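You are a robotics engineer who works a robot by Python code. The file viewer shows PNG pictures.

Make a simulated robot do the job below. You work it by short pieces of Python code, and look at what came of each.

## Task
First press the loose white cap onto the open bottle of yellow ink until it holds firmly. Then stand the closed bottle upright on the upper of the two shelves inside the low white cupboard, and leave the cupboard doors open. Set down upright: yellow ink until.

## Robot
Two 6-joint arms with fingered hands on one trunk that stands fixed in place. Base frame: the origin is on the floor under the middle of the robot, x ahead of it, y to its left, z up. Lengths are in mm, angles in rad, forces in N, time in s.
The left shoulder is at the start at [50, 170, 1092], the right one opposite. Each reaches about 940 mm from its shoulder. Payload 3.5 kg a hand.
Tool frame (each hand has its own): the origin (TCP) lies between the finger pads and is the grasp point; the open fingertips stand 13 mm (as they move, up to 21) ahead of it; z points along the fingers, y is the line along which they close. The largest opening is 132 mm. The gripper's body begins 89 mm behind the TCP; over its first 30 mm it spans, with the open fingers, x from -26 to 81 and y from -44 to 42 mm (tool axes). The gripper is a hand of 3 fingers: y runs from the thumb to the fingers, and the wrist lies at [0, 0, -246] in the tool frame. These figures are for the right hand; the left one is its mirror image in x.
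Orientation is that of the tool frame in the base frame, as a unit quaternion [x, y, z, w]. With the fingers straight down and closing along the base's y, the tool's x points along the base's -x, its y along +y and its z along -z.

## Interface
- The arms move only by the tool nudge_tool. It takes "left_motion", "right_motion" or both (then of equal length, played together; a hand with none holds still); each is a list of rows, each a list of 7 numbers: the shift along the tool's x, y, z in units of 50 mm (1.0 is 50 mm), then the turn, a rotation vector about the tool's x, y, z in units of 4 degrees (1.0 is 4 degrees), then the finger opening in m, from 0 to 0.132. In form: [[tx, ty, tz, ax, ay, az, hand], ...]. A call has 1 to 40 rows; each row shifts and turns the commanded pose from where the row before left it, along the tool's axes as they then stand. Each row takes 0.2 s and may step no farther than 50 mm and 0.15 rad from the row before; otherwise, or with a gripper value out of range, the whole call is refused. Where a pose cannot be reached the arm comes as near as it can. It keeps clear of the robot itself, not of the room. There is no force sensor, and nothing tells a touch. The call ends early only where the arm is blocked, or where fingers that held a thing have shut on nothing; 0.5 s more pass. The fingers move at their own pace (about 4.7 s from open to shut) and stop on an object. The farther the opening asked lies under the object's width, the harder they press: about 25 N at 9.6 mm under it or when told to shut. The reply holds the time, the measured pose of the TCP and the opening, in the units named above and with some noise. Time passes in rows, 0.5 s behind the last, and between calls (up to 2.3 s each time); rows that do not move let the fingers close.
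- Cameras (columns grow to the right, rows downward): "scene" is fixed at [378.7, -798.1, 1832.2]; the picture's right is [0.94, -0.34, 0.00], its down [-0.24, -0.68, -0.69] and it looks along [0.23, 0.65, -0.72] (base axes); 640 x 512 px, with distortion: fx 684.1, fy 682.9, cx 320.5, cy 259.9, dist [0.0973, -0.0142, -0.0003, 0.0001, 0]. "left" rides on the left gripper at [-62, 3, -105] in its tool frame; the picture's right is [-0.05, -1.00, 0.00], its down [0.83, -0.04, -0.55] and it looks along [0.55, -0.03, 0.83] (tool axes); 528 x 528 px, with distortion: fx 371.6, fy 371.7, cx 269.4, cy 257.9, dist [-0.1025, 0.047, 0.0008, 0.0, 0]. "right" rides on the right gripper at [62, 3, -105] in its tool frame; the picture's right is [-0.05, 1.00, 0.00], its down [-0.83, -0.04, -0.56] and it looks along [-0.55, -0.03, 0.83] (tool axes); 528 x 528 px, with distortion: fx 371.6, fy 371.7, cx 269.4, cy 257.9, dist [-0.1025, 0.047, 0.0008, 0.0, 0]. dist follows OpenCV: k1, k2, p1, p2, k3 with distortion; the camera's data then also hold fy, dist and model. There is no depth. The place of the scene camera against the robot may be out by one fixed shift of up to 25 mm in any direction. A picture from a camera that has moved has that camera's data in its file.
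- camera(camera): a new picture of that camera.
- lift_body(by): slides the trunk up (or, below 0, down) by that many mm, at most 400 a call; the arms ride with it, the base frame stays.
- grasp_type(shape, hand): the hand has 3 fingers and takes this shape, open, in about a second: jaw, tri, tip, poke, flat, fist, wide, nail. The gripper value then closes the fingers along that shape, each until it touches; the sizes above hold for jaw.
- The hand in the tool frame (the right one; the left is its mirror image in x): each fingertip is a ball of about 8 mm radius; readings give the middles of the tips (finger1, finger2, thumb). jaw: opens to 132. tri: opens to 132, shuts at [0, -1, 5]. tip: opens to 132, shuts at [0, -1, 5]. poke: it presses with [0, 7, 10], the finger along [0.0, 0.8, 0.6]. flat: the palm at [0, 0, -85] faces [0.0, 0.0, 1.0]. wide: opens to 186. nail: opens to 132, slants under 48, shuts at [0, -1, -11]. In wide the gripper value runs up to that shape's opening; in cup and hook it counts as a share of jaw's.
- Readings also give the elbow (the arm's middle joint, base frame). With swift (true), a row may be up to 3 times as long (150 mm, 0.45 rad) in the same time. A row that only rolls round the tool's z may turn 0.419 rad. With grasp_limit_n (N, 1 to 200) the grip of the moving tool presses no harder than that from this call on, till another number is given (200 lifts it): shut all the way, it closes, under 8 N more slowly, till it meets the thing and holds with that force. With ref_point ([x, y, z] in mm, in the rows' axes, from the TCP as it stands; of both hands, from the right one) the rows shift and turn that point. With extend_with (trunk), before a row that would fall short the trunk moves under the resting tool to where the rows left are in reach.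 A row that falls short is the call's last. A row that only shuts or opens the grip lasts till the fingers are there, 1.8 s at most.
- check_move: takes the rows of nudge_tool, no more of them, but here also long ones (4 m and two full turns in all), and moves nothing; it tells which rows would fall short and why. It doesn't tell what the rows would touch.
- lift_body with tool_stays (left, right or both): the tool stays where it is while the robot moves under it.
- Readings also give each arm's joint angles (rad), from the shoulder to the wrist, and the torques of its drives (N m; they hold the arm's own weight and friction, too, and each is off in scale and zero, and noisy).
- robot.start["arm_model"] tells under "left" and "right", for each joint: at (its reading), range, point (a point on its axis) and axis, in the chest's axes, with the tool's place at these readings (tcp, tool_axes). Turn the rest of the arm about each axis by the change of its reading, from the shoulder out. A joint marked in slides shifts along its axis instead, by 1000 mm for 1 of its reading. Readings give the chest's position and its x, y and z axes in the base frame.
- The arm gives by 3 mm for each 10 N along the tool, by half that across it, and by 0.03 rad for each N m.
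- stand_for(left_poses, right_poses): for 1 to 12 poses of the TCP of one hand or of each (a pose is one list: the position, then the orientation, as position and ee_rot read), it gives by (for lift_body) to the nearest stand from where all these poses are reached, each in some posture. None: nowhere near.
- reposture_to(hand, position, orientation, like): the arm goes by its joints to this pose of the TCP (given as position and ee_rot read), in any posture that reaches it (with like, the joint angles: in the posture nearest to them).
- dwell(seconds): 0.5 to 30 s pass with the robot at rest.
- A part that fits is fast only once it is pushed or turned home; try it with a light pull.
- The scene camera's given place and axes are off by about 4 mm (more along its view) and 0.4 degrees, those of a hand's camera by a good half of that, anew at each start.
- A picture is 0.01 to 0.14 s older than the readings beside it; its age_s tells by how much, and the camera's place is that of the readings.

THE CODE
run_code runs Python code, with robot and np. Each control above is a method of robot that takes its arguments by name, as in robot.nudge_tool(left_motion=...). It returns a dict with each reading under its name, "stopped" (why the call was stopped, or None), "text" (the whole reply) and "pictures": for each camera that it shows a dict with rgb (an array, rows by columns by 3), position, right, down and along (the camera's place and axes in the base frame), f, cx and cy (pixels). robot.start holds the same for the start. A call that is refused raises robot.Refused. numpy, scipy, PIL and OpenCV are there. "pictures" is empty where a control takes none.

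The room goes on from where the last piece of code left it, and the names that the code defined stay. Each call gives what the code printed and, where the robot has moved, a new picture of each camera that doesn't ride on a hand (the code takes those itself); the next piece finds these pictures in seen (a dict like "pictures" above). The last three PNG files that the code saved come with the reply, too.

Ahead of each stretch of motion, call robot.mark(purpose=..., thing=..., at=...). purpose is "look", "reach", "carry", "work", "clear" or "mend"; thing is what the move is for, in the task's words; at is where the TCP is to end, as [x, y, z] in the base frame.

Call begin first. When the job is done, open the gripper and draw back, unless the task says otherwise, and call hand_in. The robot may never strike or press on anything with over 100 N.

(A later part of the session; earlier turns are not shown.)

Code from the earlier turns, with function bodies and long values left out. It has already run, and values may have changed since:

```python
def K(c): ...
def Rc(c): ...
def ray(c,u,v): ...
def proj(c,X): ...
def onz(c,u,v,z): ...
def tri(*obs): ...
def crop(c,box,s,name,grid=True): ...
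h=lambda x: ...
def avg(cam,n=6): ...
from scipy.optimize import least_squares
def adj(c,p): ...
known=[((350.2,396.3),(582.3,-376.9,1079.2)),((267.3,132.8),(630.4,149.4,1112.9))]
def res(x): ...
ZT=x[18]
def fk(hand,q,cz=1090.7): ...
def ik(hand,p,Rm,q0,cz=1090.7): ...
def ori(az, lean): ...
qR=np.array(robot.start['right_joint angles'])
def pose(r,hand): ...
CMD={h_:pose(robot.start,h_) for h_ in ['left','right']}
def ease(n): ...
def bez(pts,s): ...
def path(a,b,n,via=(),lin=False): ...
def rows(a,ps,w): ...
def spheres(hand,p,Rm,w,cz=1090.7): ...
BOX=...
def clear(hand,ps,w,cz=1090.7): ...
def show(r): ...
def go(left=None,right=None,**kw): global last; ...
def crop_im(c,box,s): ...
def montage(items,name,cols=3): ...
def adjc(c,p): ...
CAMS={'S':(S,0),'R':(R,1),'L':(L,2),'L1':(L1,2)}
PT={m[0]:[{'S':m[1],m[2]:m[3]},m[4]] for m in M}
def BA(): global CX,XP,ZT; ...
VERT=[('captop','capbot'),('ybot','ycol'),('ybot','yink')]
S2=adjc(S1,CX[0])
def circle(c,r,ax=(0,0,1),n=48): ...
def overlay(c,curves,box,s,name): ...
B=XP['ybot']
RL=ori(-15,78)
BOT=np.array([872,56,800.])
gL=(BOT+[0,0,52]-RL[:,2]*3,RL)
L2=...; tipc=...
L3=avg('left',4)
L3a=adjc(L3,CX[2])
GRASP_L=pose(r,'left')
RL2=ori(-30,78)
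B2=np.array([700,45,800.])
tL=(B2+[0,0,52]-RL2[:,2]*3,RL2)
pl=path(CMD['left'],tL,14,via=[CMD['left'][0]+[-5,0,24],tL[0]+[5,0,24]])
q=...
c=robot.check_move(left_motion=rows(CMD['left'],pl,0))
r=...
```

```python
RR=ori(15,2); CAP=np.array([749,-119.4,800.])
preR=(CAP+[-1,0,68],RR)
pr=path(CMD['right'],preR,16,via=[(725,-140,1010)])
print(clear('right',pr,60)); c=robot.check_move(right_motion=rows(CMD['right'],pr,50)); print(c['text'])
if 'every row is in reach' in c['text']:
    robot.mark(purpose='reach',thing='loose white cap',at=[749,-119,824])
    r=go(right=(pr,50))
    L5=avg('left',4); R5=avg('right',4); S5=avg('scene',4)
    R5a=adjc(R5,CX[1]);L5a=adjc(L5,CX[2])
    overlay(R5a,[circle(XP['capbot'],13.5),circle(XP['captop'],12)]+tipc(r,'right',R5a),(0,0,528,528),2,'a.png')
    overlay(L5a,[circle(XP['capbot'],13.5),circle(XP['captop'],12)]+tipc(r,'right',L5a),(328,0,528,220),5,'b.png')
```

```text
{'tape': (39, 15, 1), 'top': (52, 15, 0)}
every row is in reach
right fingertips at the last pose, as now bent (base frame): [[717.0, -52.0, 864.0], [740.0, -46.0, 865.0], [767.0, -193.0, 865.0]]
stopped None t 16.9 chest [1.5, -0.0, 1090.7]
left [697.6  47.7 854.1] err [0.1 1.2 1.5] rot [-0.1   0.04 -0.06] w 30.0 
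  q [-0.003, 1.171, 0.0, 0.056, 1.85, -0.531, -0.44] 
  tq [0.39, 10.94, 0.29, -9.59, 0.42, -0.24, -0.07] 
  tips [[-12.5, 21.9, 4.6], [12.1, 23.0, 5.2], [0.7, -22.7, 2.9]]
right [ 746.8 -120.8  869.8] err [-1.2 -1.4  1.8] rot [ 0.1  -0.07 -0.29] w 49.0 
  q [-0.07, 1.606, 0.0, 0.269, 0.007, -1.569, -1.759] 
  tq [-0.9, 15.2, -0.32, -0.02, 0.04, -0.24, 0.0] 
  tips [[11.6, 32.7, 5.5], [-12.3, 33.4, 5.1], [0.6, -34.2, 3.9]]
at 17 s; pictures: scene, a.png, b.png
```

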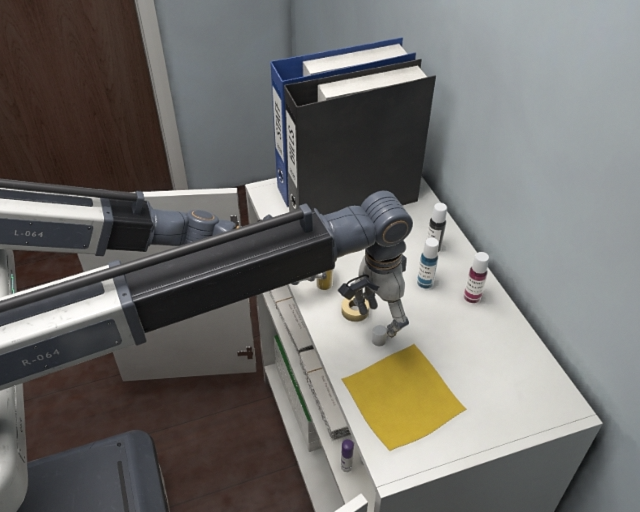

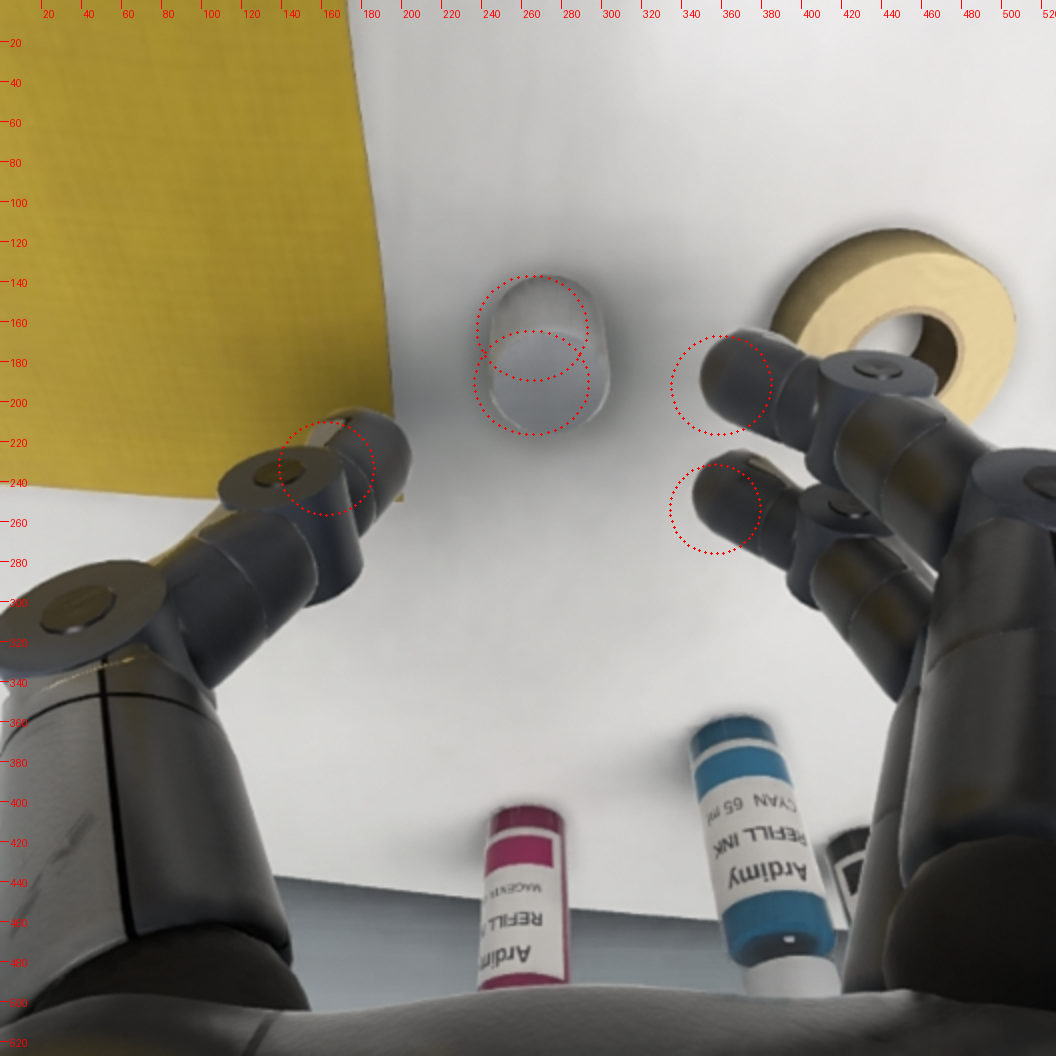

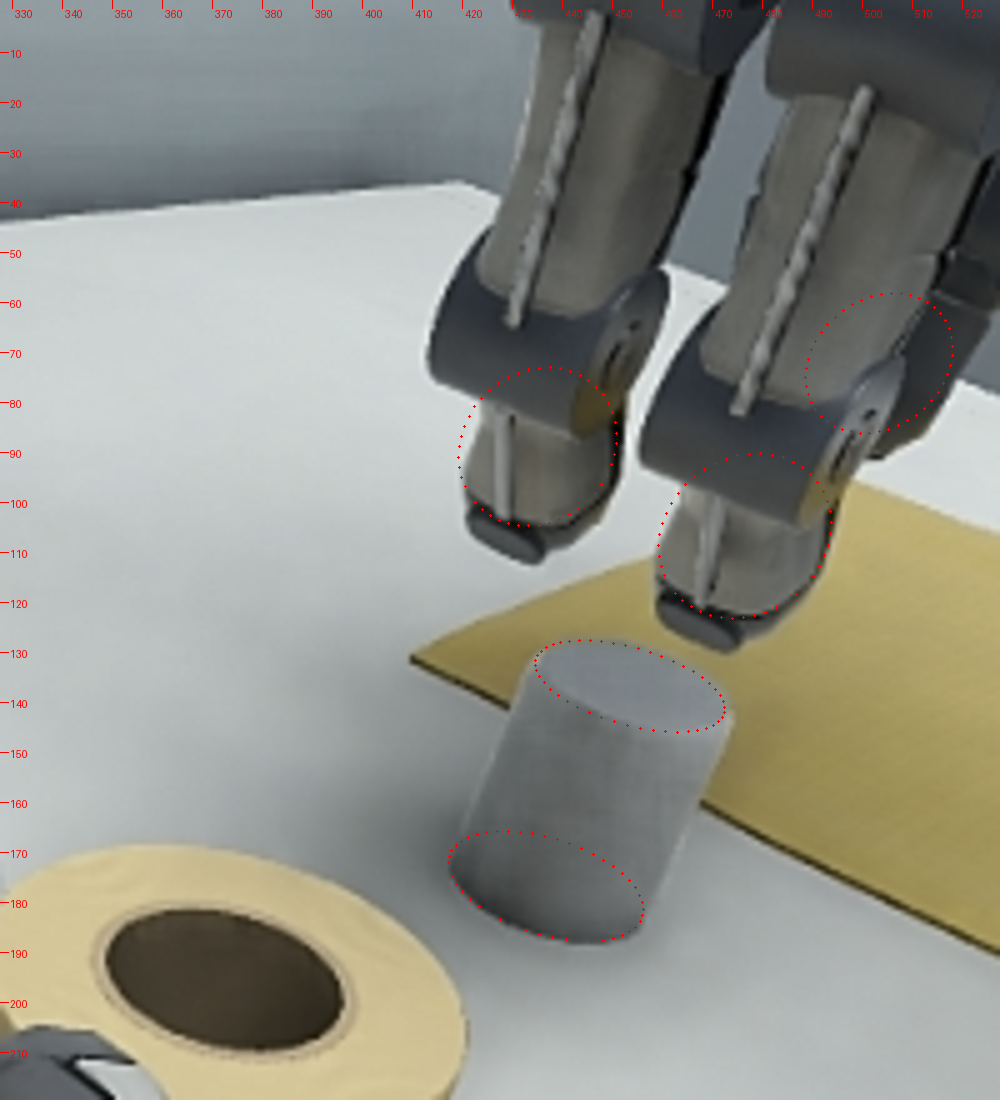

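```python
CAMS.update({'R5':(R5,1),'L5':(L5,2),'L2':(L2,2)})
PT['cloth1'][0].update({'R5':(201,249.7),'L5':(409.5,131)})
PT['captop'][0].update({'R5':(273.5,191),'L5':(453.5,136.7)})
PT['capbot'][0].update({'R5':(273,163),'L5':(436.8,177)})
PT['back'][0].update({'L5':(420,35.7)})
PT['ybot'][0].update({'L2':(261,320.5)});PT['ycol'][0].update({'L2':(276.5,118)});PT['yink'][0].update({'L2':(272.5,171.5)})
pR5,QR5=pose(r,'right'); pL5,QL5=pose(r,'left')
KN=[('S',uv,np.array(p),1.) for uv,p in known]
KN+=[('R5',uv,pR5+QR5@np.array(t),2.5) for uv,t in zip([(373.5,188),(367,248),(179,228)],[(12,33,5),(-12,33,5),(0,-34,4)])]
KN+=[('L2',uv,GRASP_L[0]+GRASP_L[1]@np.array(t),2.5) for uv,t in zip([(148,189),(156,250),(381,235)],[(-12,38,5),(12,38,5),(0,-39,4)])]
def BA():
    global CX,ZT,XP,CS
    names=list(PT); ck=[k for k in CAMS if k!='S']; n0=20+6*len(ck)
    def cams(x): return {k:adjc(c,x[6*i:6*i+6]+(x[20+6*ck.index(k):26+6*ck.index(k)] if k!='S' else 0)) for k,(c,i) in CAMS.items()}
    def res(x):
        cs=cams(x); zt,zd=x[18:20]; X=dict(zip(names,x[n0:].reshape(-1,3)))
        r=list(x[:3]/15)+list(x[3:6]/.005)+list(x[6:9]/2)+list(x[9:12]/.004)+list(x[12:15]/2)+list(x[15:18]/.004)
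        r+=list((x[20:n0].reshape(-1,6)/[.7,.7,.7,.002,.002,.002]).ravel())
        for n in names:
            for k,uv in PT[n][0].items(): r+=list((proj(cs[k],X[n])[0]-uv)/(.5 if k in 'SRL' else .8))
            z=PT[n][1]
            if z: r.append((X[n][2]-{'c':zt+1.5,'t':zt,'d':zd}[z])/(1 if z=='c' else .2))
        for a,b in VERT: r+=list((X[a]-X[b])[:2]/.1)
        for k,uv,p,s in KN: r+=list((proj(cs[k],p)[0]-uv)/s)
        return np.array(r)
    x0=np.r_[np.zeros(18),800,799,np.zeros(n0-20),np.ravel([XP[n] if n in XP else tri(*[(CAMS[k][0] if k!='S' else S2,*uv) for k,uv in PT[n][0].items()])[0] for n in names])]
    so=least_squares(res,x0,x_scale='jac'); x=so.x; sd=np.sqrt(np.diag(np.linalg.inv(so.jac.T@so.jac)))
    print(so.cost,x[:20],sd[:20],x[20:n0].reshape(-1,6),sep='\n'); CX=x[:18].reshape(3,6); ZT=x[18]; XP=dict(zip(names,x[n0:].reshape(-1,3))); CS=cams(x)
    for n,s in zip(names,sd[n0:].reshape(-1,3)): print(n,XP[n].round(1),s.round(1))
BA()
print('cap in tool',QR5.T@(XP['captop']-pR5),QR5.T@(XP['capbot']-pR5))
overlay(CS['R5'],[circle(XP['capbot'],13.5),circle(XP['captop'],12)]+tipc(r,'right',CS['R5']),(130,110,430,290),5,'a.png')
```

```text
22.472963771031523
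[ 10.537  11.225  -1.8    -0.001   0.002  -0.002  -3.775   3.862  -2.823  -0.      0.002   0.004   1.57    1.57    2.613  -0.      0.002  -0.004 800.693
 798.47 ]
[2.737 3.402 3.528 0.003 0.002 0.002 0.9   0.868 1.098 0.003 0.003 0.002 0.75  0.685 0.882 0.002 0.002 0.002 0.924 1.944]
[[ 0.436  0.104 -0.202 -0.     0.002  0.001]
 [ 0.197 -0.     0.252 -0.     0.001  0.001]
 [ 0.23   0.076  0.131  0.     0.001 -0.001]
 [-0.898  0.37  -0.143 -0.    -0.001 -0.   ]
 [-0.043 -0.255 -0.112  0.    -0.001 -0.001]
 [-0.191  0.371  0.05  -0.    -0.    -0.   ]]
cloth1 [ 807.  -149.5  802.1] [0.8 0.7 1. ]
cloth2 [ 832.7 -304.4  802. ] [1.2 1.  1.3]
cloth3 [ 677.6 -332.4  802. ] [0.9 1.  1.3]
back [1032.3 -399.8  800.7] [1.6 1.3 0.9]
frontR [ 633.7 -399.1  800.7] [0.9 1.1 0.9]
frontL [633.8 396.7 800.7] [1.2 1.5 0.9]
d1 [231.3 498.5 798.5] [2.  2.5 1.9]
d2 [227.1 480.9 798.5] [2.  2.5 1.9]
d3 [613.5 395.  798.5] [1.1 1.7 1.9]
d4 [609.2 378.9 798.5] [1.1 1.7 1.9]
captop [ 749.7 -120.   831.1] [0.6 0.5 0.9]
capbot [ 749.7 -120.   800.6] [0.6 0.5 0.9]
ybot [871.4  54.9 800.7] [0.8 0.5 0.9]
ycol [871.4  54.9 892.3] [0.8 0.5 0.7]
yink [871.4  54.9 876. ] [0.8 0.5 0.8]
cbot [892.7 -17.9 800.7] [1.2 0.8 0.9]
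cap in tool [-1.59  -0.021 38.771] [-0.433 -0.067 69.234]
at 17 s; pictures: a.png
```

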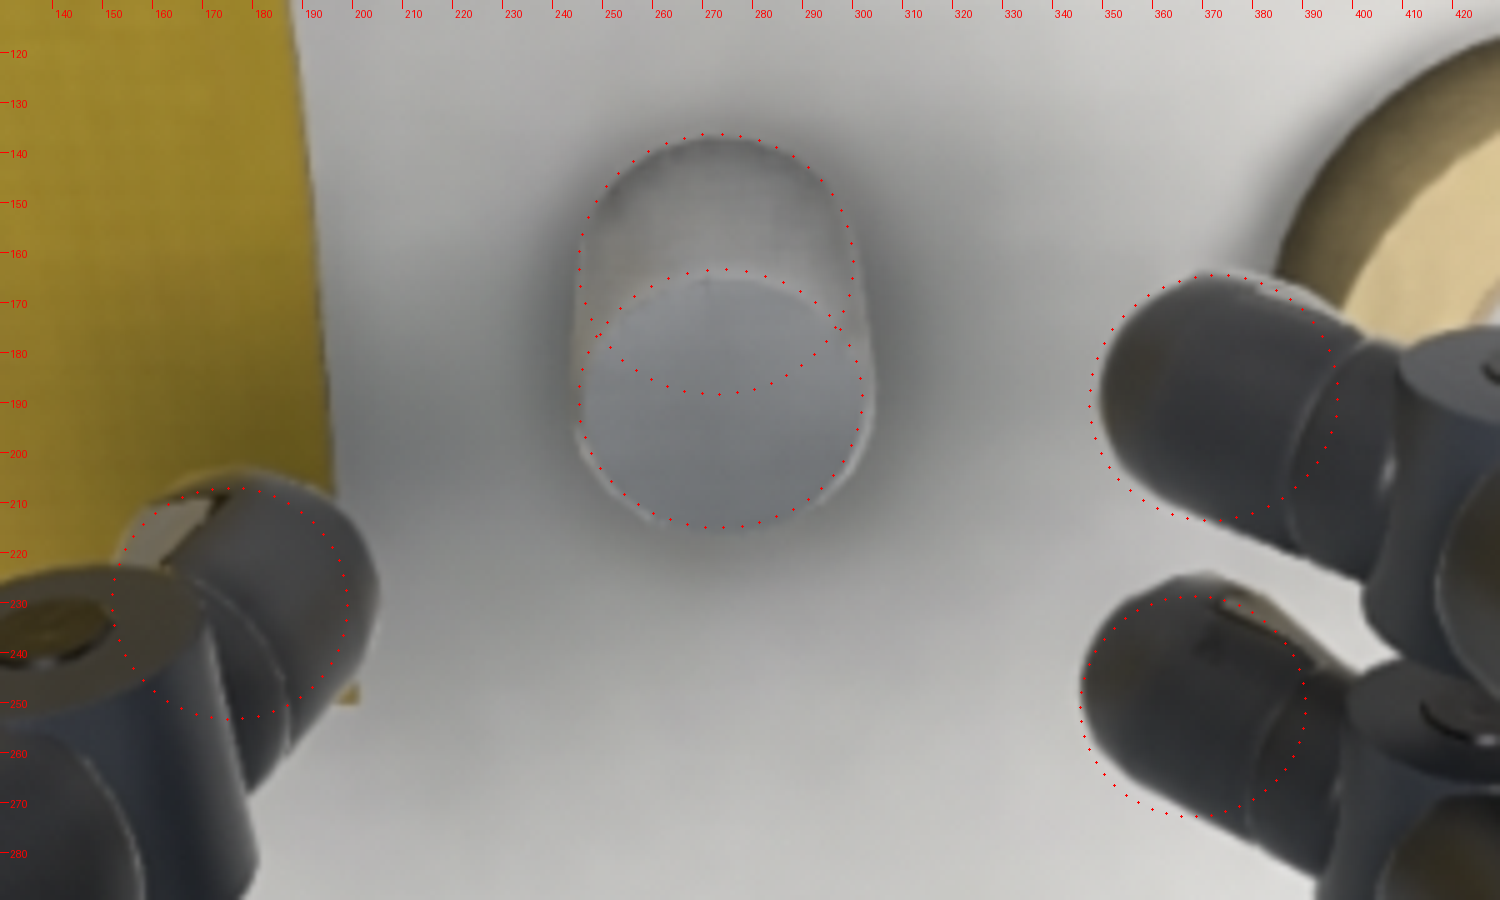

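```python
def shift(hand,d,tool=False):
    p,Q=CMD[hand]; return (p+(Q@np.array(d,float) if tool else np.array(d,float)),Q)
gR=shift('right',[-1,-1.7,45.5],True)
robot.mark(purpose='reach',thing='loose white cap',at=gR[0].round().tolist())
pr=path(CMD['right'],gR,6)+[gR,gR]
r=go(right=(pr,[46]*7+[0]))
L6=avg('left',4); R6=avg('right',4)
R6a=adjc(R6,CX[1]);L6a=adjc(L6,CX[2])
overlay(R6a,[circle(XP['capbot'],13.5),circle(XP['captop'],12)]+tipc(r,'right',R6a),(150,120,410,320),5,'a.png')
overlay(L6a,[circle(XP['capbot'],13.5),circle(XP['captop'],12)]+tipc(r,'right',L6a),(358,60,528,220),5,'b.png')
```

```text
stopped None t 20.3 chest [1.5, -0.1, 1090.7]
left [697.7  47.7 854. ] err [0.2 1.2 1.4] rot [-0.1   0.04 -0.06] w 30.0 
  q [-0.003, 1.171, 0.0, 0.056, 1.85, -0.531, -0.44] 
  tq [0.3, 10.99, 0.41, -9.86, 0.39, -0.23, -0.05] 
  tips [[-12.5, 21.9, 4.6], [12.1, 23.0, 5.2], [0.7, -22.7, 2.9]]
right [ 751.1 -121.6  822.9] err [ 0.2 -1.2  0.3] rot [ 0.1  -0.07 -0.29] w 19.5 
  q [-0.066, 1.541, 0.0, 0.272, 0.007, -1.503, -1.761] 
  tq [-0.78, 14.83, -0.23, -1.25, 0.01, -0.2, 0.0] 
  tips [[12.0, 16.4, 5.2], [-11.5, 16.0, 4.9], [0.1, -16.8, 3.2]]
at 20 s; pictures: scene, a.png, b.png
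```

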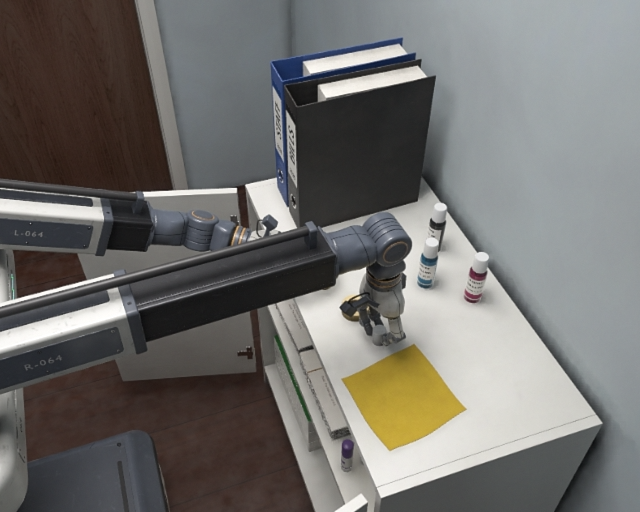

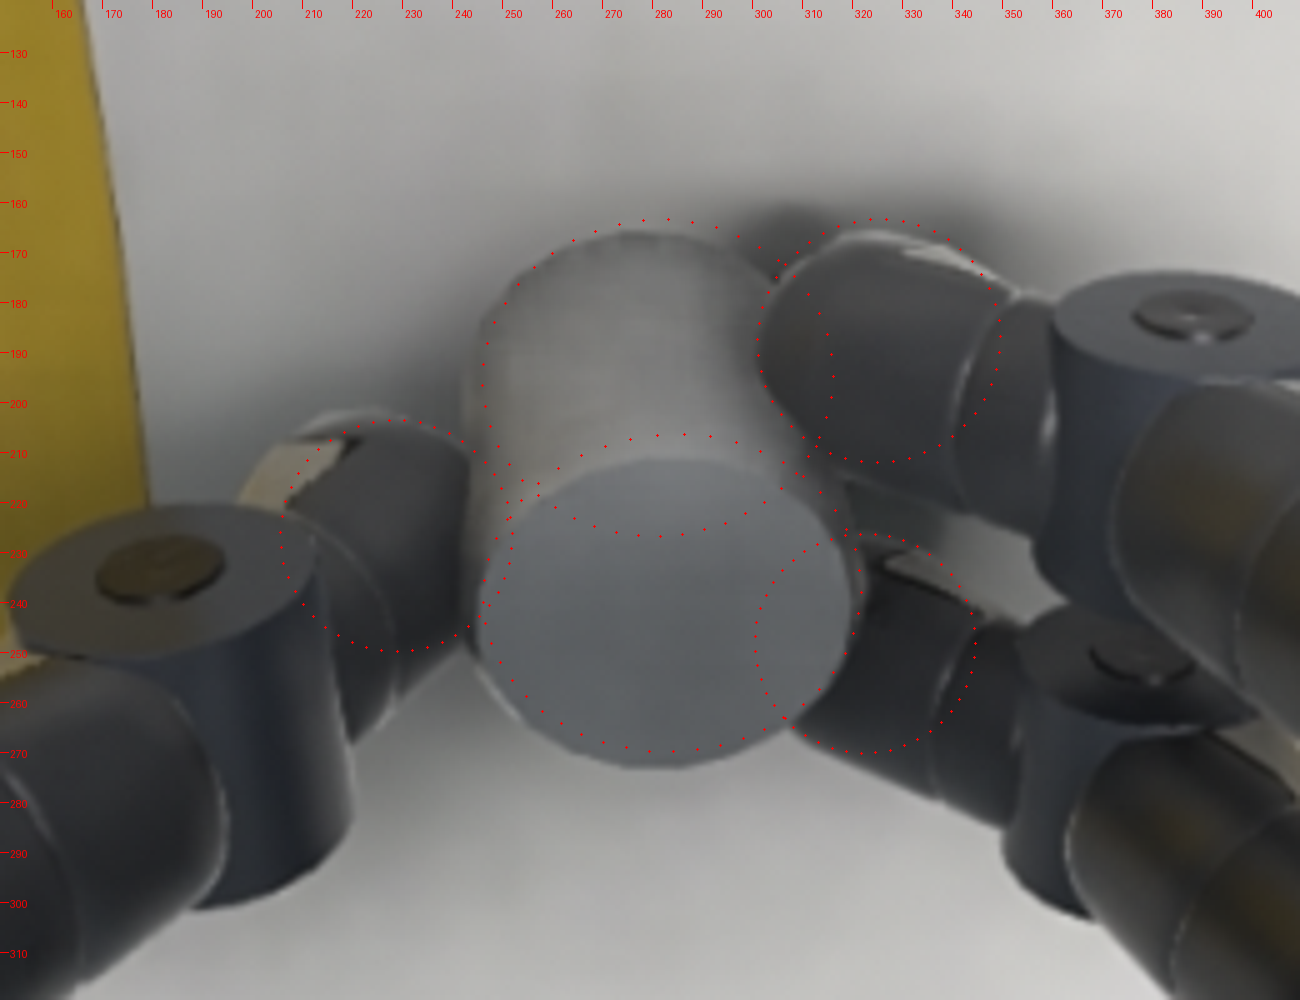

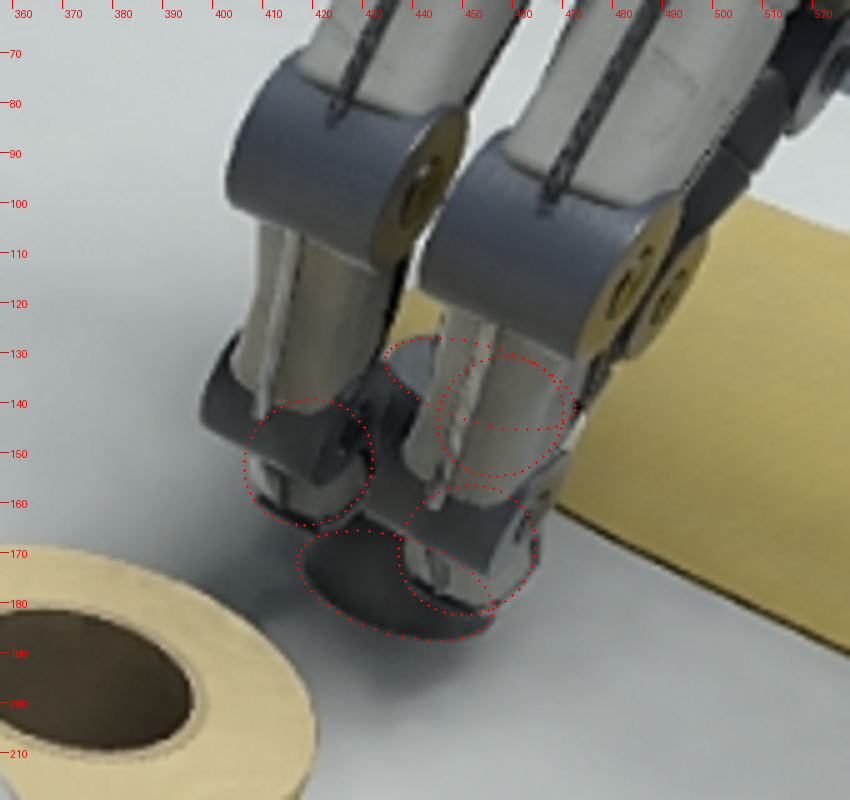

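```python
def fitaxis(c,uv,xy):
    o,d=ray(c,*uv); t=np.dot(np.array(xy)-o[:2],d[:2])/np.dot(d[:2],d[:2]); return o+t*d
pL6,QL6=pose(r,'left')
Bin=GRASP_L[1].T@(np.array([871.1,55.6,ZT])-GRASP_L[0]); B2=pL6+QL6@Bin; print(B2,Bin)
for uv in [(278,34.3),(272.7,119.5),(269,173)]: print(fitaxis(L6a,uv,B2[:2]))
GRASP_R=pose(r,'right')
err=GRASP_R[0]-CMD['right'][0]
tR=(np.array([B2[0]+.5,B2[1]-.8+.8,939.5]),RR)
pr=path(CMD['right'],tR,15,via=[(750,-120,930),(705,20,985)])
def hh(ps,wr=22,wl=32):
    sl=spheres('left',*CMD['left'],wl)
    return min((round(np.linalg.norm(a-b)-ra-rb),i,j,k) for i,(p,Q) in enumerate(ps) for j,(a,ra) in enumerate(spheres('right',p,Q,wr)) for k,(b,rb) in enumerate(sl))
print([p.round().tolist() for p,_ in pr]); print(hh(pr),hh([(tR[0]-[0,0,35],RR)]),clear('right',pr,25))
c=robot.check_move(right_motion=rows(CMD['right'],pr+[(tR[0]-[0,0,40],RR)],0)); print(c['text'])
if 'every row is in reach' in c['text']:
    robot.mark(purpose='carry',thing='loose white cap',at=tR[0].round().tolist())
    r=go(right=(pr,0))
    L7=avg('left',6); R7=avg('right',6)
    R7a=adjc(R7,CX[1]);L7a=adjc(L7,CX[2])
    crop(R7,(100,60,460,340),4,'a.png'); crop(L7,(130,0,430,220),4,'b.png')
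```

```text
[701.762  45.797 800.002] [51.892  0.49  15.583]
[701.378  45.169 911.702]
[701.335  45.101 891.291]
[701.361  45.142 874.91 ]
[[751.0, -120.0, 833.0], [750.0, -118.0, 847.0], [748.0, -113.0, 864.0], [745.0, -104.0, 882.0], [741.0, -92.0, 901.0], [736.0, -76.0, 918.0], [730.0, -57.0, 932.0], [724.0, -37.0, 944.0], [718.0, -17.0, 951.0], [713.0, 2.0, 955.0], [709.0, 17.0, 955.0], [706.0, 29.0, 953.0], [704.0, 38.0, 948.0], [703.0, 43.0, 944.0], [702.0, 46.0, 940.0]]
(39, 14, 3, 11) (9, 0, 0, 4) {'top': (16, 0, 0), 'tape': (21, 0, 1)}
every row is in reach
right fingertips at the last pose, as now bent (base frame): [[686.0, 57.0, 895.0], [709.0, 63.0, 896.0], [707.0, 27.0, 898.0]]
stopped None t 23.8 chest [1.4, 0.1, 1090.7]
left [697.6  47.8 854.1] err [0.1 1.3 1.5] rot [-0.1   0.04 -0.06] w 30.0 
  q [-0.003, 1.171, 0.0, 0.056, 1.85, -0.531, -0.44] 
  tq [0.53, 10.98, 0.31, -9.46, 0.38, -0.24, -0.06] 
  tips [[-12.5, 21.9, 4.6], [12.1, 23.0, 5.2], [0.7, -22.7, 2.9]]
right [702.6  46.1 940.6] err [0.3 0.3 1.1] rot [-0.02 -0.08 -0.3 ] w 19.5 
  q [-0.321, 1.712, 0.0, 0.264, -0.003, -1.674, -1.506] 
  tq [-1.1, 14.79, -0.28, 2.92, 0.09, -0.09, 0.08] 
  tips [[12.0, 16.4, 5.2], [-11.5, 16.0, 4.9], [0.1, -16.8, 3.2]]
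at 24 s; pictures: scene, a.png, b.png
```

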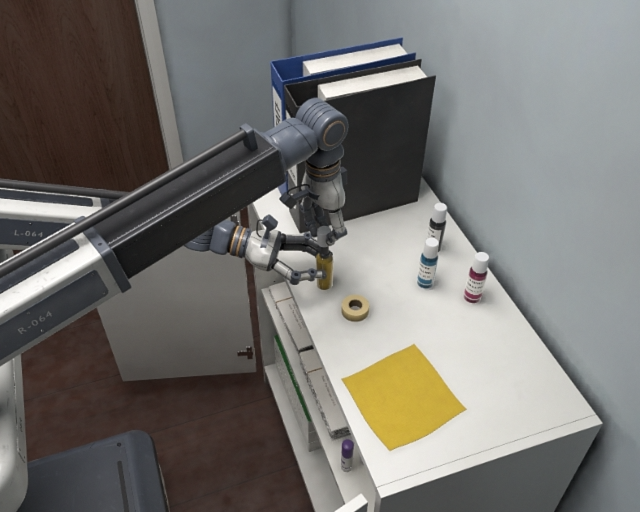

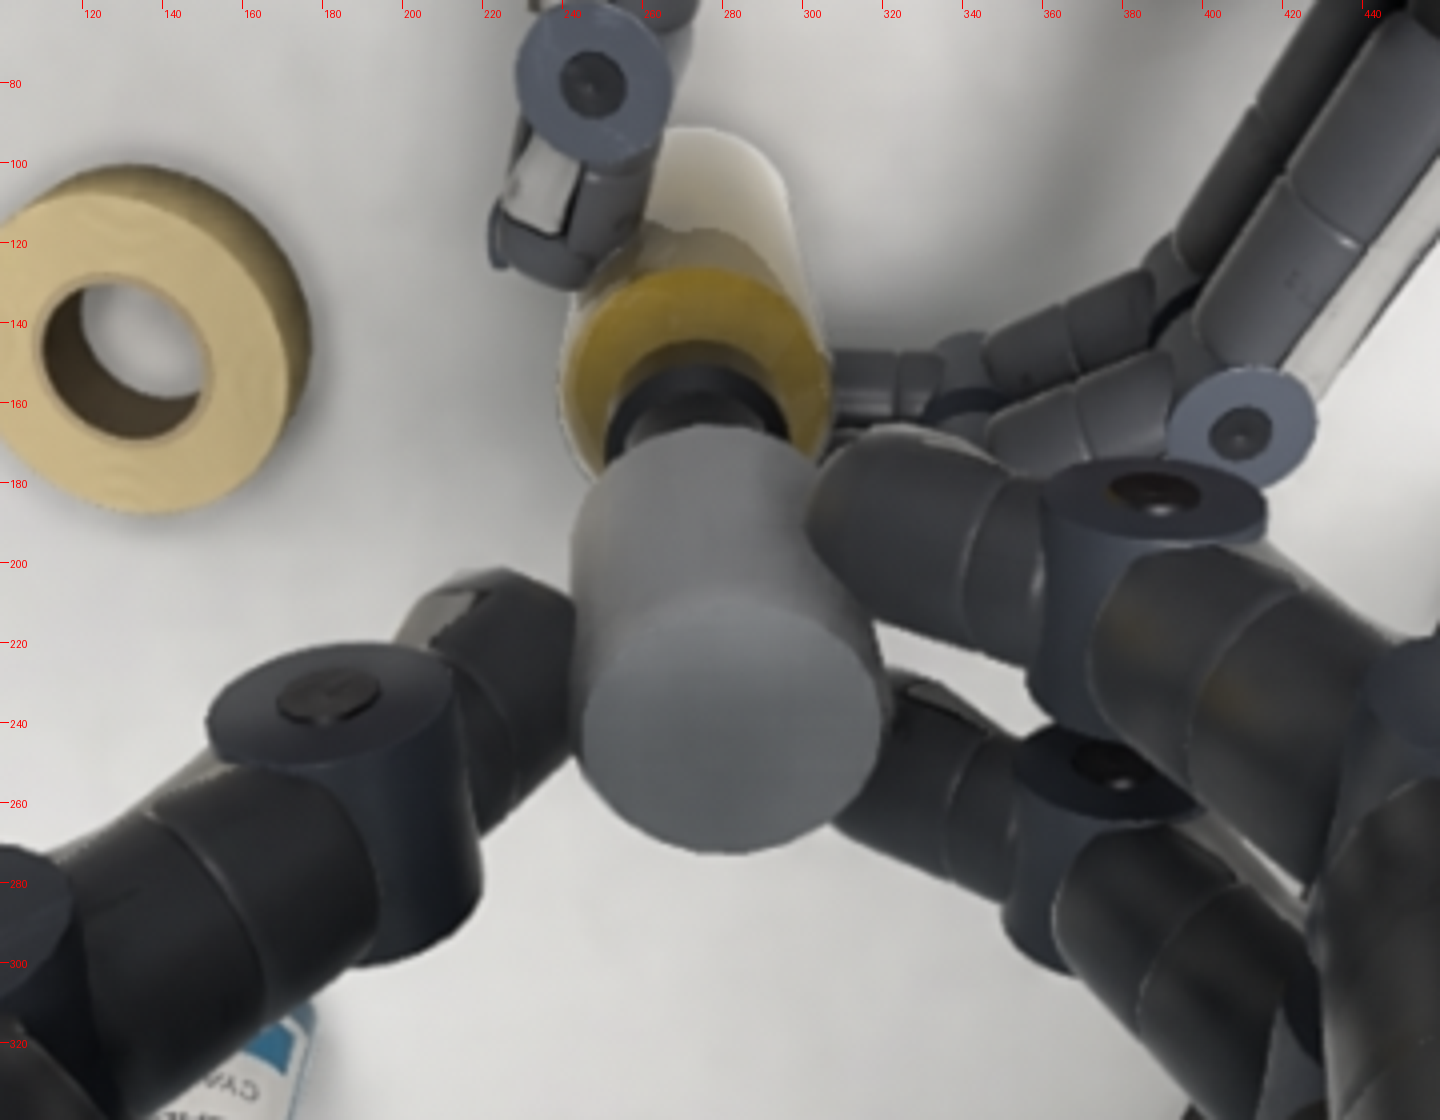

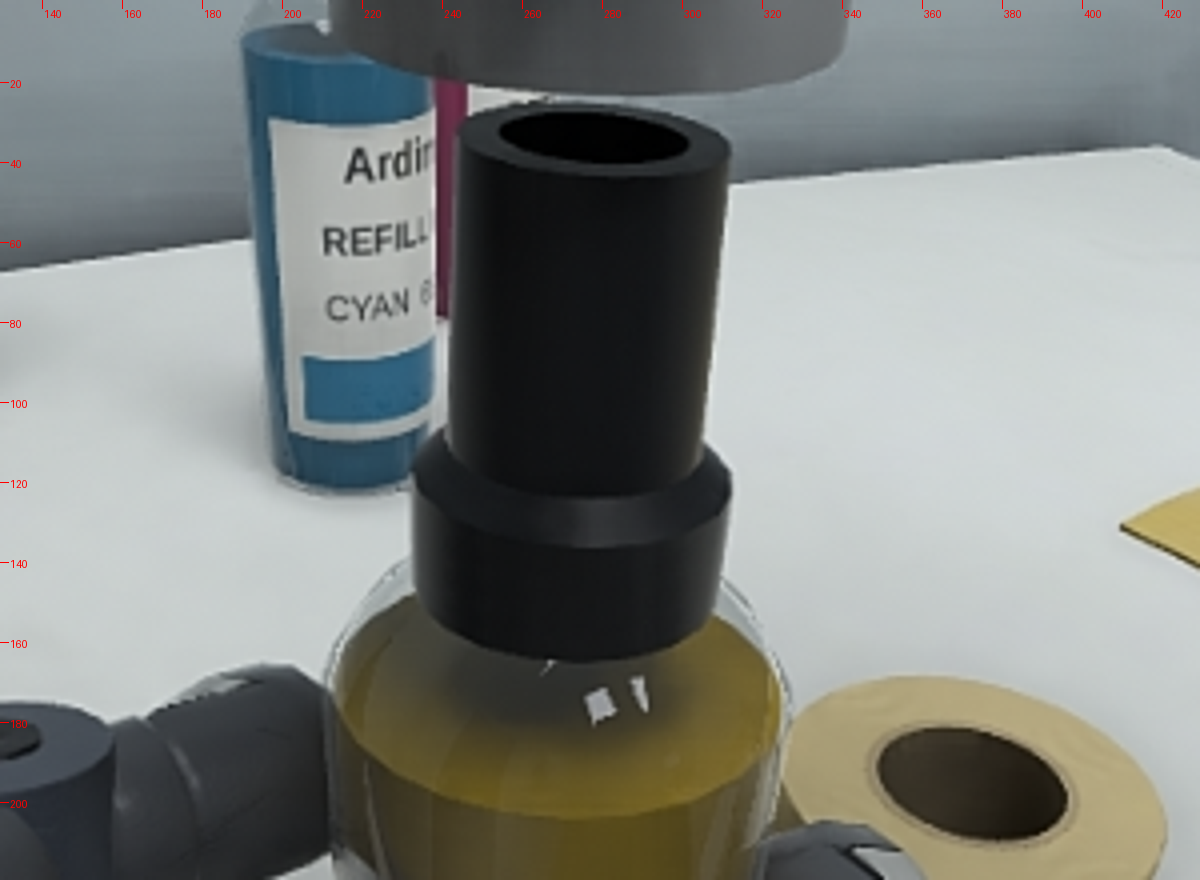

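```python
def fitcirc(obs,c0,r0,fixr=False):
    def f(x):
        out=[]
        for cam,pts in obs:
            uv=proj(cam,circle(x[:3],x[3],n=721))
            for p in pts:
                d=np.linalg.norm(uv[:-1]-p,axis=1); i=d.argmin(); t=uv[i+1]-uv[i]; t/=np.linalg.norm(t); e=np.array(p)-uv[i]; out.append(t[0]*e[1]-t[1]*e[0])
        return np.r_[out,(x[3]-r0)*(100 if fixr else .01)]
    s=least_squares(f,np.r_[c0,r0],diff_step=1e-5); return s.x.round(2),np.abs(s.fun).max().round(2)
capL=[(211.7,5),(219.5,13.2),(239.5,18.8),(269.5,22.5),(299.5,23.2),(324.5,20.7),(338.3,15.2),(340.7,10.7)]
capR=[(242.5,195.7),(247,181.2),(259.5,170),(275.7,165.7),(292,169),(303.2,177)]
inkL=[(214,169.5),(229.5,192),(274.5,204),(304.5,198.7),(324.5,175.7),(312,155.7),(229.5,150.2)]
inkR=[(241.2,157),(252,134.5),(273.2,126.5),(294.5,133.7),(306.5,157),(249.5,177)]
colL=[(232.7,117),(244.5,130.7),(274.5,136.2),(302,132),(312.2,121.2)]
colR=[(254.5,170.7),(262,160.7),(274.5,157),(287,160.2),(294,167.5)]
a=fitcirc([(L7a,capL),(R7a,capR)],[702,46,918],13.5);b=fitcirc([(L7a,inkL),(R7a,inkR)],[702,46,875],16);c=fitcirc([(L7a,colL),(R7a,colR)],[702,46,891],10)
print(a,b,c,sep='\n')
print('cap top',fitcirc([(R7a,[(245,243),(256,220),(283,211),(310,222),(319.5,241),(307,263.5),(280,273),(254,263)])],[702,46,949],11.9,True))
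print('collar bottom',fitcirc([(L7a,[(233,142),(245,158),(274,164.5),(300,159),(309.5,148)])],[702,46,884],c[0][3],True))
# closed reference: cyan bottle
L2b=adjc(L2,CX[2]); print('cyan cap rim',fitcirc([(L2b,[(417.5,98),(424,106),(440,112.5),(460,117),(478,119),(490,114)])],[893,-18,884],13.5,True))
print(fitaxis(L2b,(453.5,106),XP['cbot'][:2]),fitaxis(L2b,(444,123.5),XP['cbot'][:2]))
overlay(R7a,[circle(k[0][:3],k[0][3]) for k in (a,b,c)],(220,80,340,290),6,'a.png'); crop(L2,(380,0,528,170),6,'b.png')
```

```text
(array([702.81,  45.41, 916.86,  13.87]), np.float64(2.13))
(array([702.15,  44.65, 875.36,  15.86]), np.float64(1.26))
(array([704.22,  44.22, 890.27,   9.96]), np.float64(4.83))
cap top (array([703.17,  46.44, 946.73,  11.9 ]), np.float64(0.65))
collar bottom (array([697.84,  47.3 , 886.48,   9.96]), np.float64(0.31))
cyan cap rim (array([894.09, -19.41, 885.21,  13.5 ]), np.float64(1.01))
[892.099 -18.547 884.702] [892.671 -17.921 877.597]
at 24 s; pictures: a.png, b.png
```

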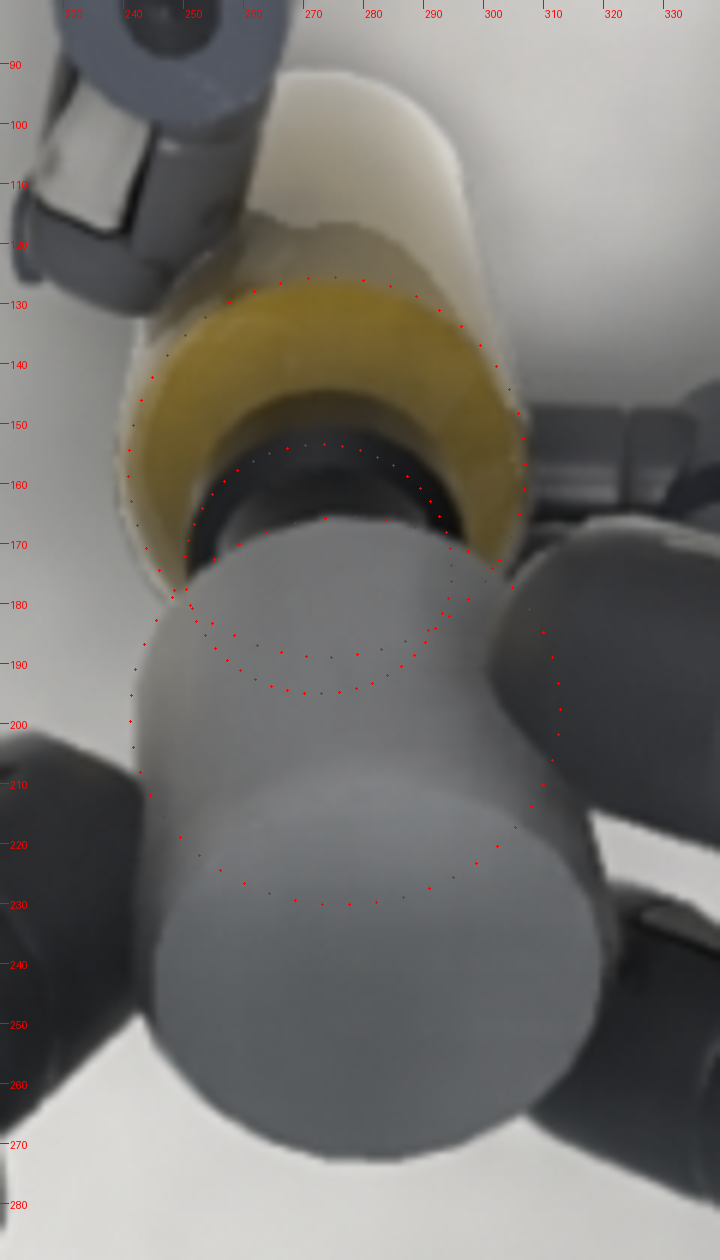

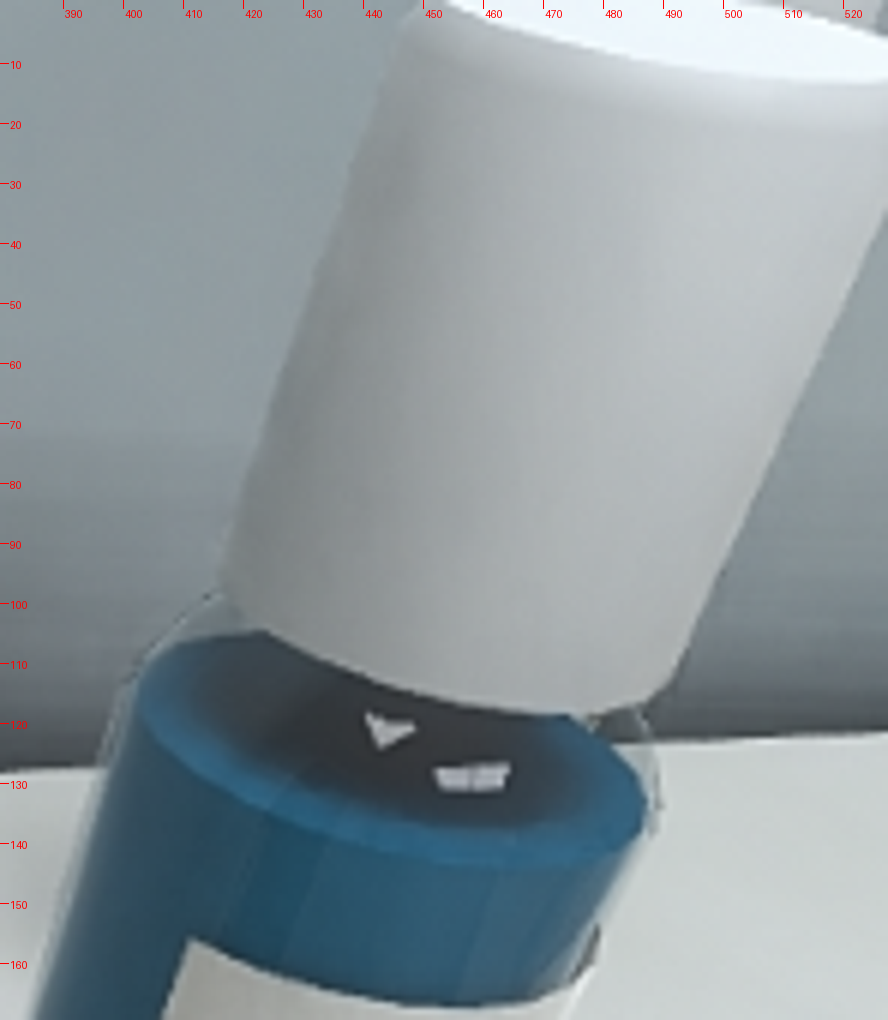

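```python
def capfit(La,Ra_,pts):
    return fitcirc([(La,pts),(Ra_,capR)],[702,45,890],13.8)
CAPOFF=a[0][:3]-pose(r,'right')[0]
t=shift('right',[-.7,-.8,-23])
robot.mark(purpose='work',thing='loose white cap',at=[701.5,45,907])
r=go(right=(path(CMD['right'],t,5),0))
def look(box=(170,0,380,230)):
    global Ln,Rn,Lna,Rna
    Ln=avg('left',6); Rn=avg('right',4); Lna=adjc(Ln,CX[2]); Rna=adjc(Rn,CX[1])
    ax=np.array([701.35,45.12]); z=(pose(last,'right')[0]+CAPOFF)[2]; print('rim by arm',pose(last,'right')[0]+CAPOFF)
    overlay(dict(L6a,rgb=Ln['rgb']),[circle([*ax,z],13.7),circle([*ax,883.8],13.7)],box,5,'b.png'); crop(Rn,(170,80,400,300),4,'a.png')
look()
print(fitaxis(L6a,(271.2,145),B2[:2]))
```

```text
stopped None t 25.2 chest [1.4, 0.2, 1090.7]
left [697.6  47.8 854. ] err [0.1 1.3 1.4] rot [-0.1   0.04 -0.06] w 30.0 
  q [-0.003, 1.171, 0.0, 0.056, 1.85, -0.531, -0.44] 
  tq [0.37, 11.04, 0.31, -9.6, 0.4, -0.25, -0.05] 
  tips [[-12.5, 21.9, 4.6], [12.1, 23.0, 5.2], [0.7, -22.7, 2.9]]
right [700.8  45.  918.9] err [-0.8  0.   2.4] rot [-0.02 -0.08 -0.3 ] w 19.4 
  q [-0.321, 1.679, 0.0, 0.26, -0.003, -1.642, -1.508] 
  tq [-1.07, 14.58, -0.05, 2.53, 0.0, -0.14, 0.06] 
  tips [[12.0, 16.4, 5.2], [-11.5, 16.0, 4.9], [0.1, -16.8, 3.2]]
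rim by arm [701.01  44.31 895.16]
[701.308  45.058 883.911]
at 25 s; pictures: scene, b.png, a.png
```

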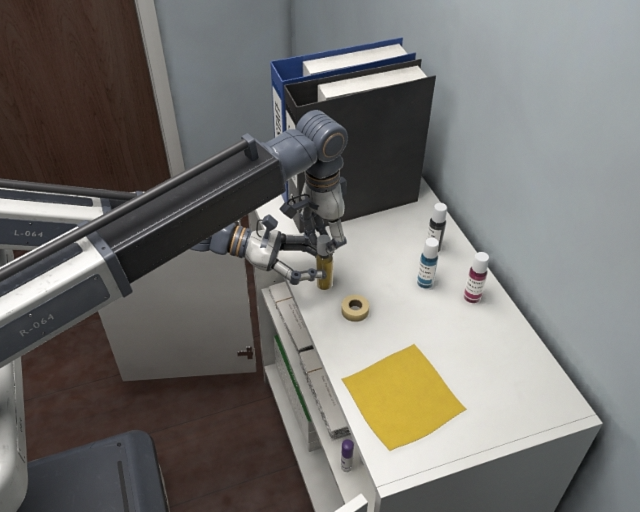

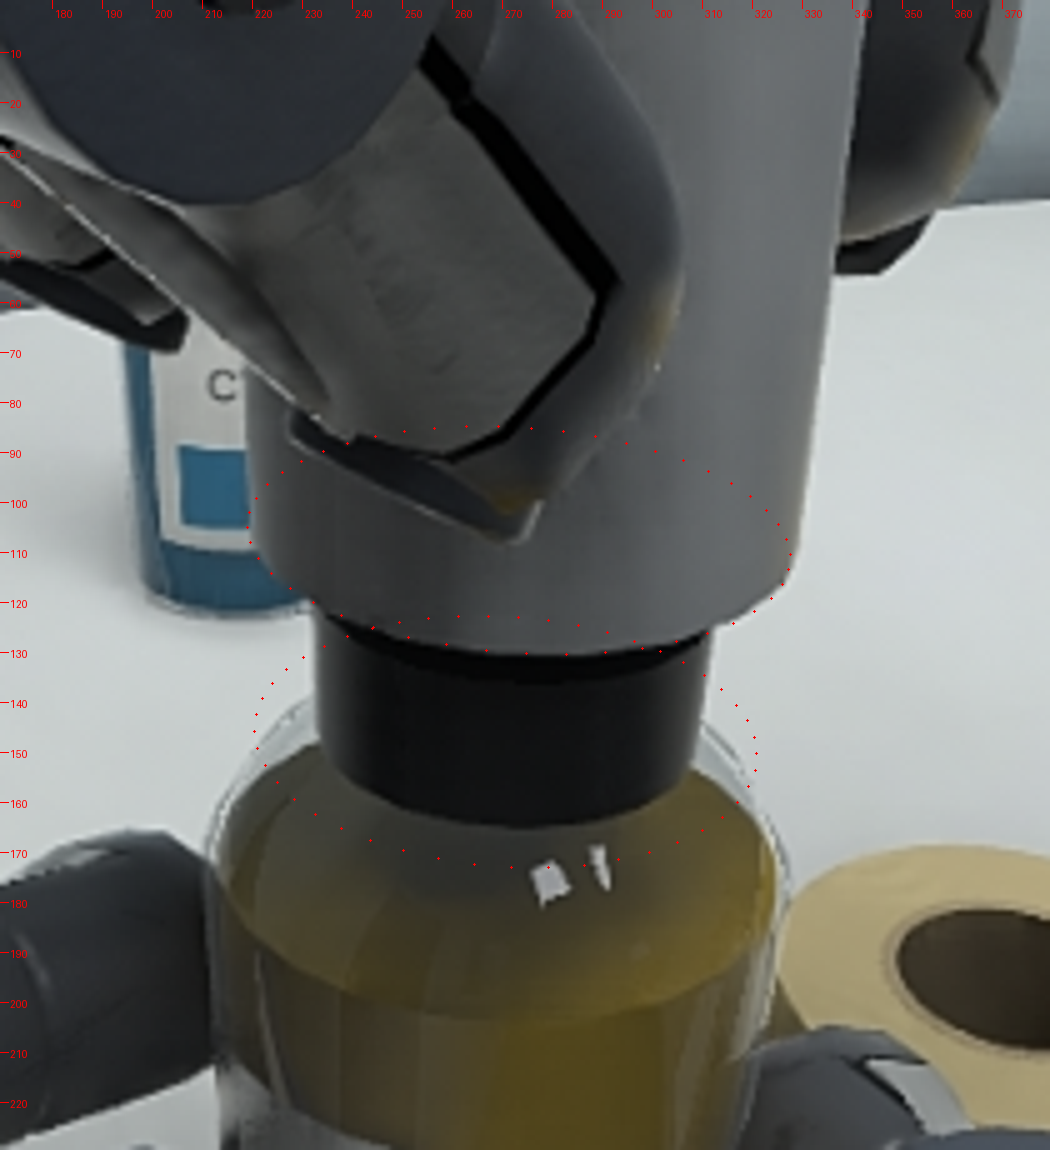

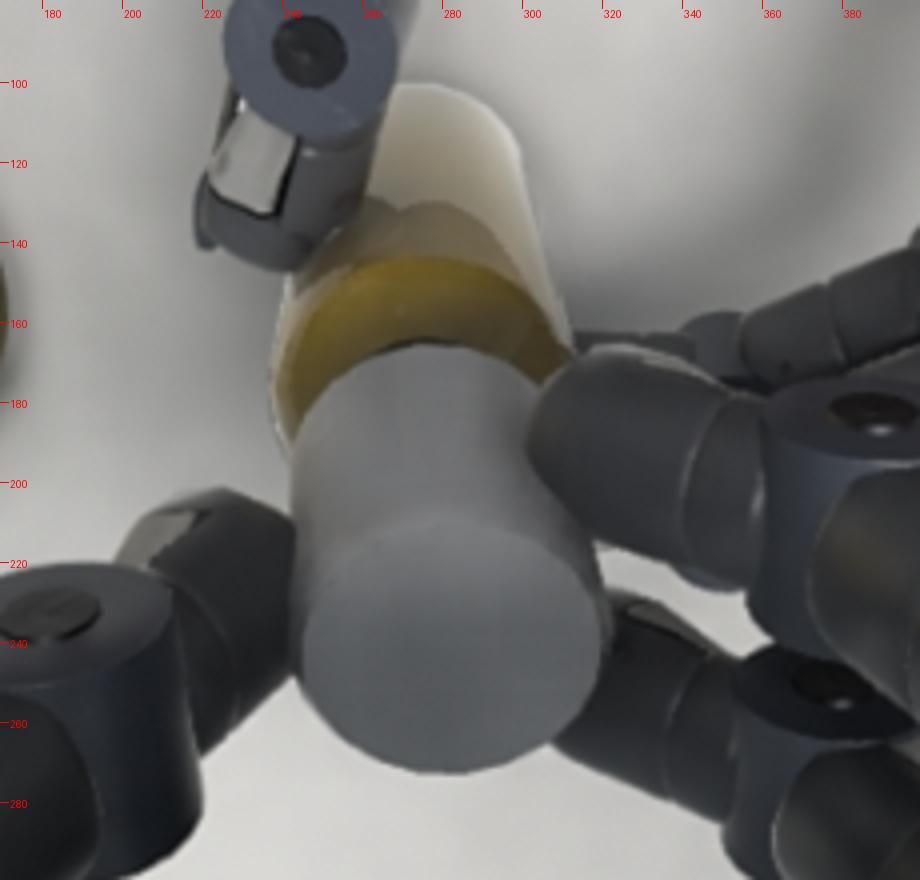

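```python
robot.mark(purpose='work',thing='loose white cap',at=[701.5,45,906])
t=shift('right',[.4,0,-17.5])
r=go(right=(path(CMD['right'],t,6,lin=True),0))
look()
```

```text
stopped None t 26.6 chest [0.8, -0.8, 1091.1]
left [697.4  47.8 854.1] err [-0.1  1.3  1.5] rot [ 0.01  0.1  -0.  ] w 30.0 
  q [-0.003, 1.169, 0.0, 0.056, 1.852, -0.531, -0.44] 
  tq [0.35, 11.6, 0.31, -10.94, 0.48, -0.48, -0.06] 
  tips [[-12.5, 21.9, 4.6], [12.1, 23.0, 5.2], [0.7, -22.7, 2.9]]
right [702.4  44.4 907.9] err [ 0.4 -0.6  8.9] rot [ 0.01 -0.31 -0.3 ] w 19.8 
  q [-0.319, 1.662, 0.0, 0.258, -0.003, -1.62, -1.51] 
  tq [-0.56, 7.41, 0.19, 1.14, 0.13, -0.23, 0.07] 
  tips [[12.0, 16.4, 5.2], [-11.5, 16.0, 4.9], [0.1, -16.8, 3.2]]
rim by arm [702.61  43.71 884.16]
at 27 s; pictures: scene, b.png, a.png
```

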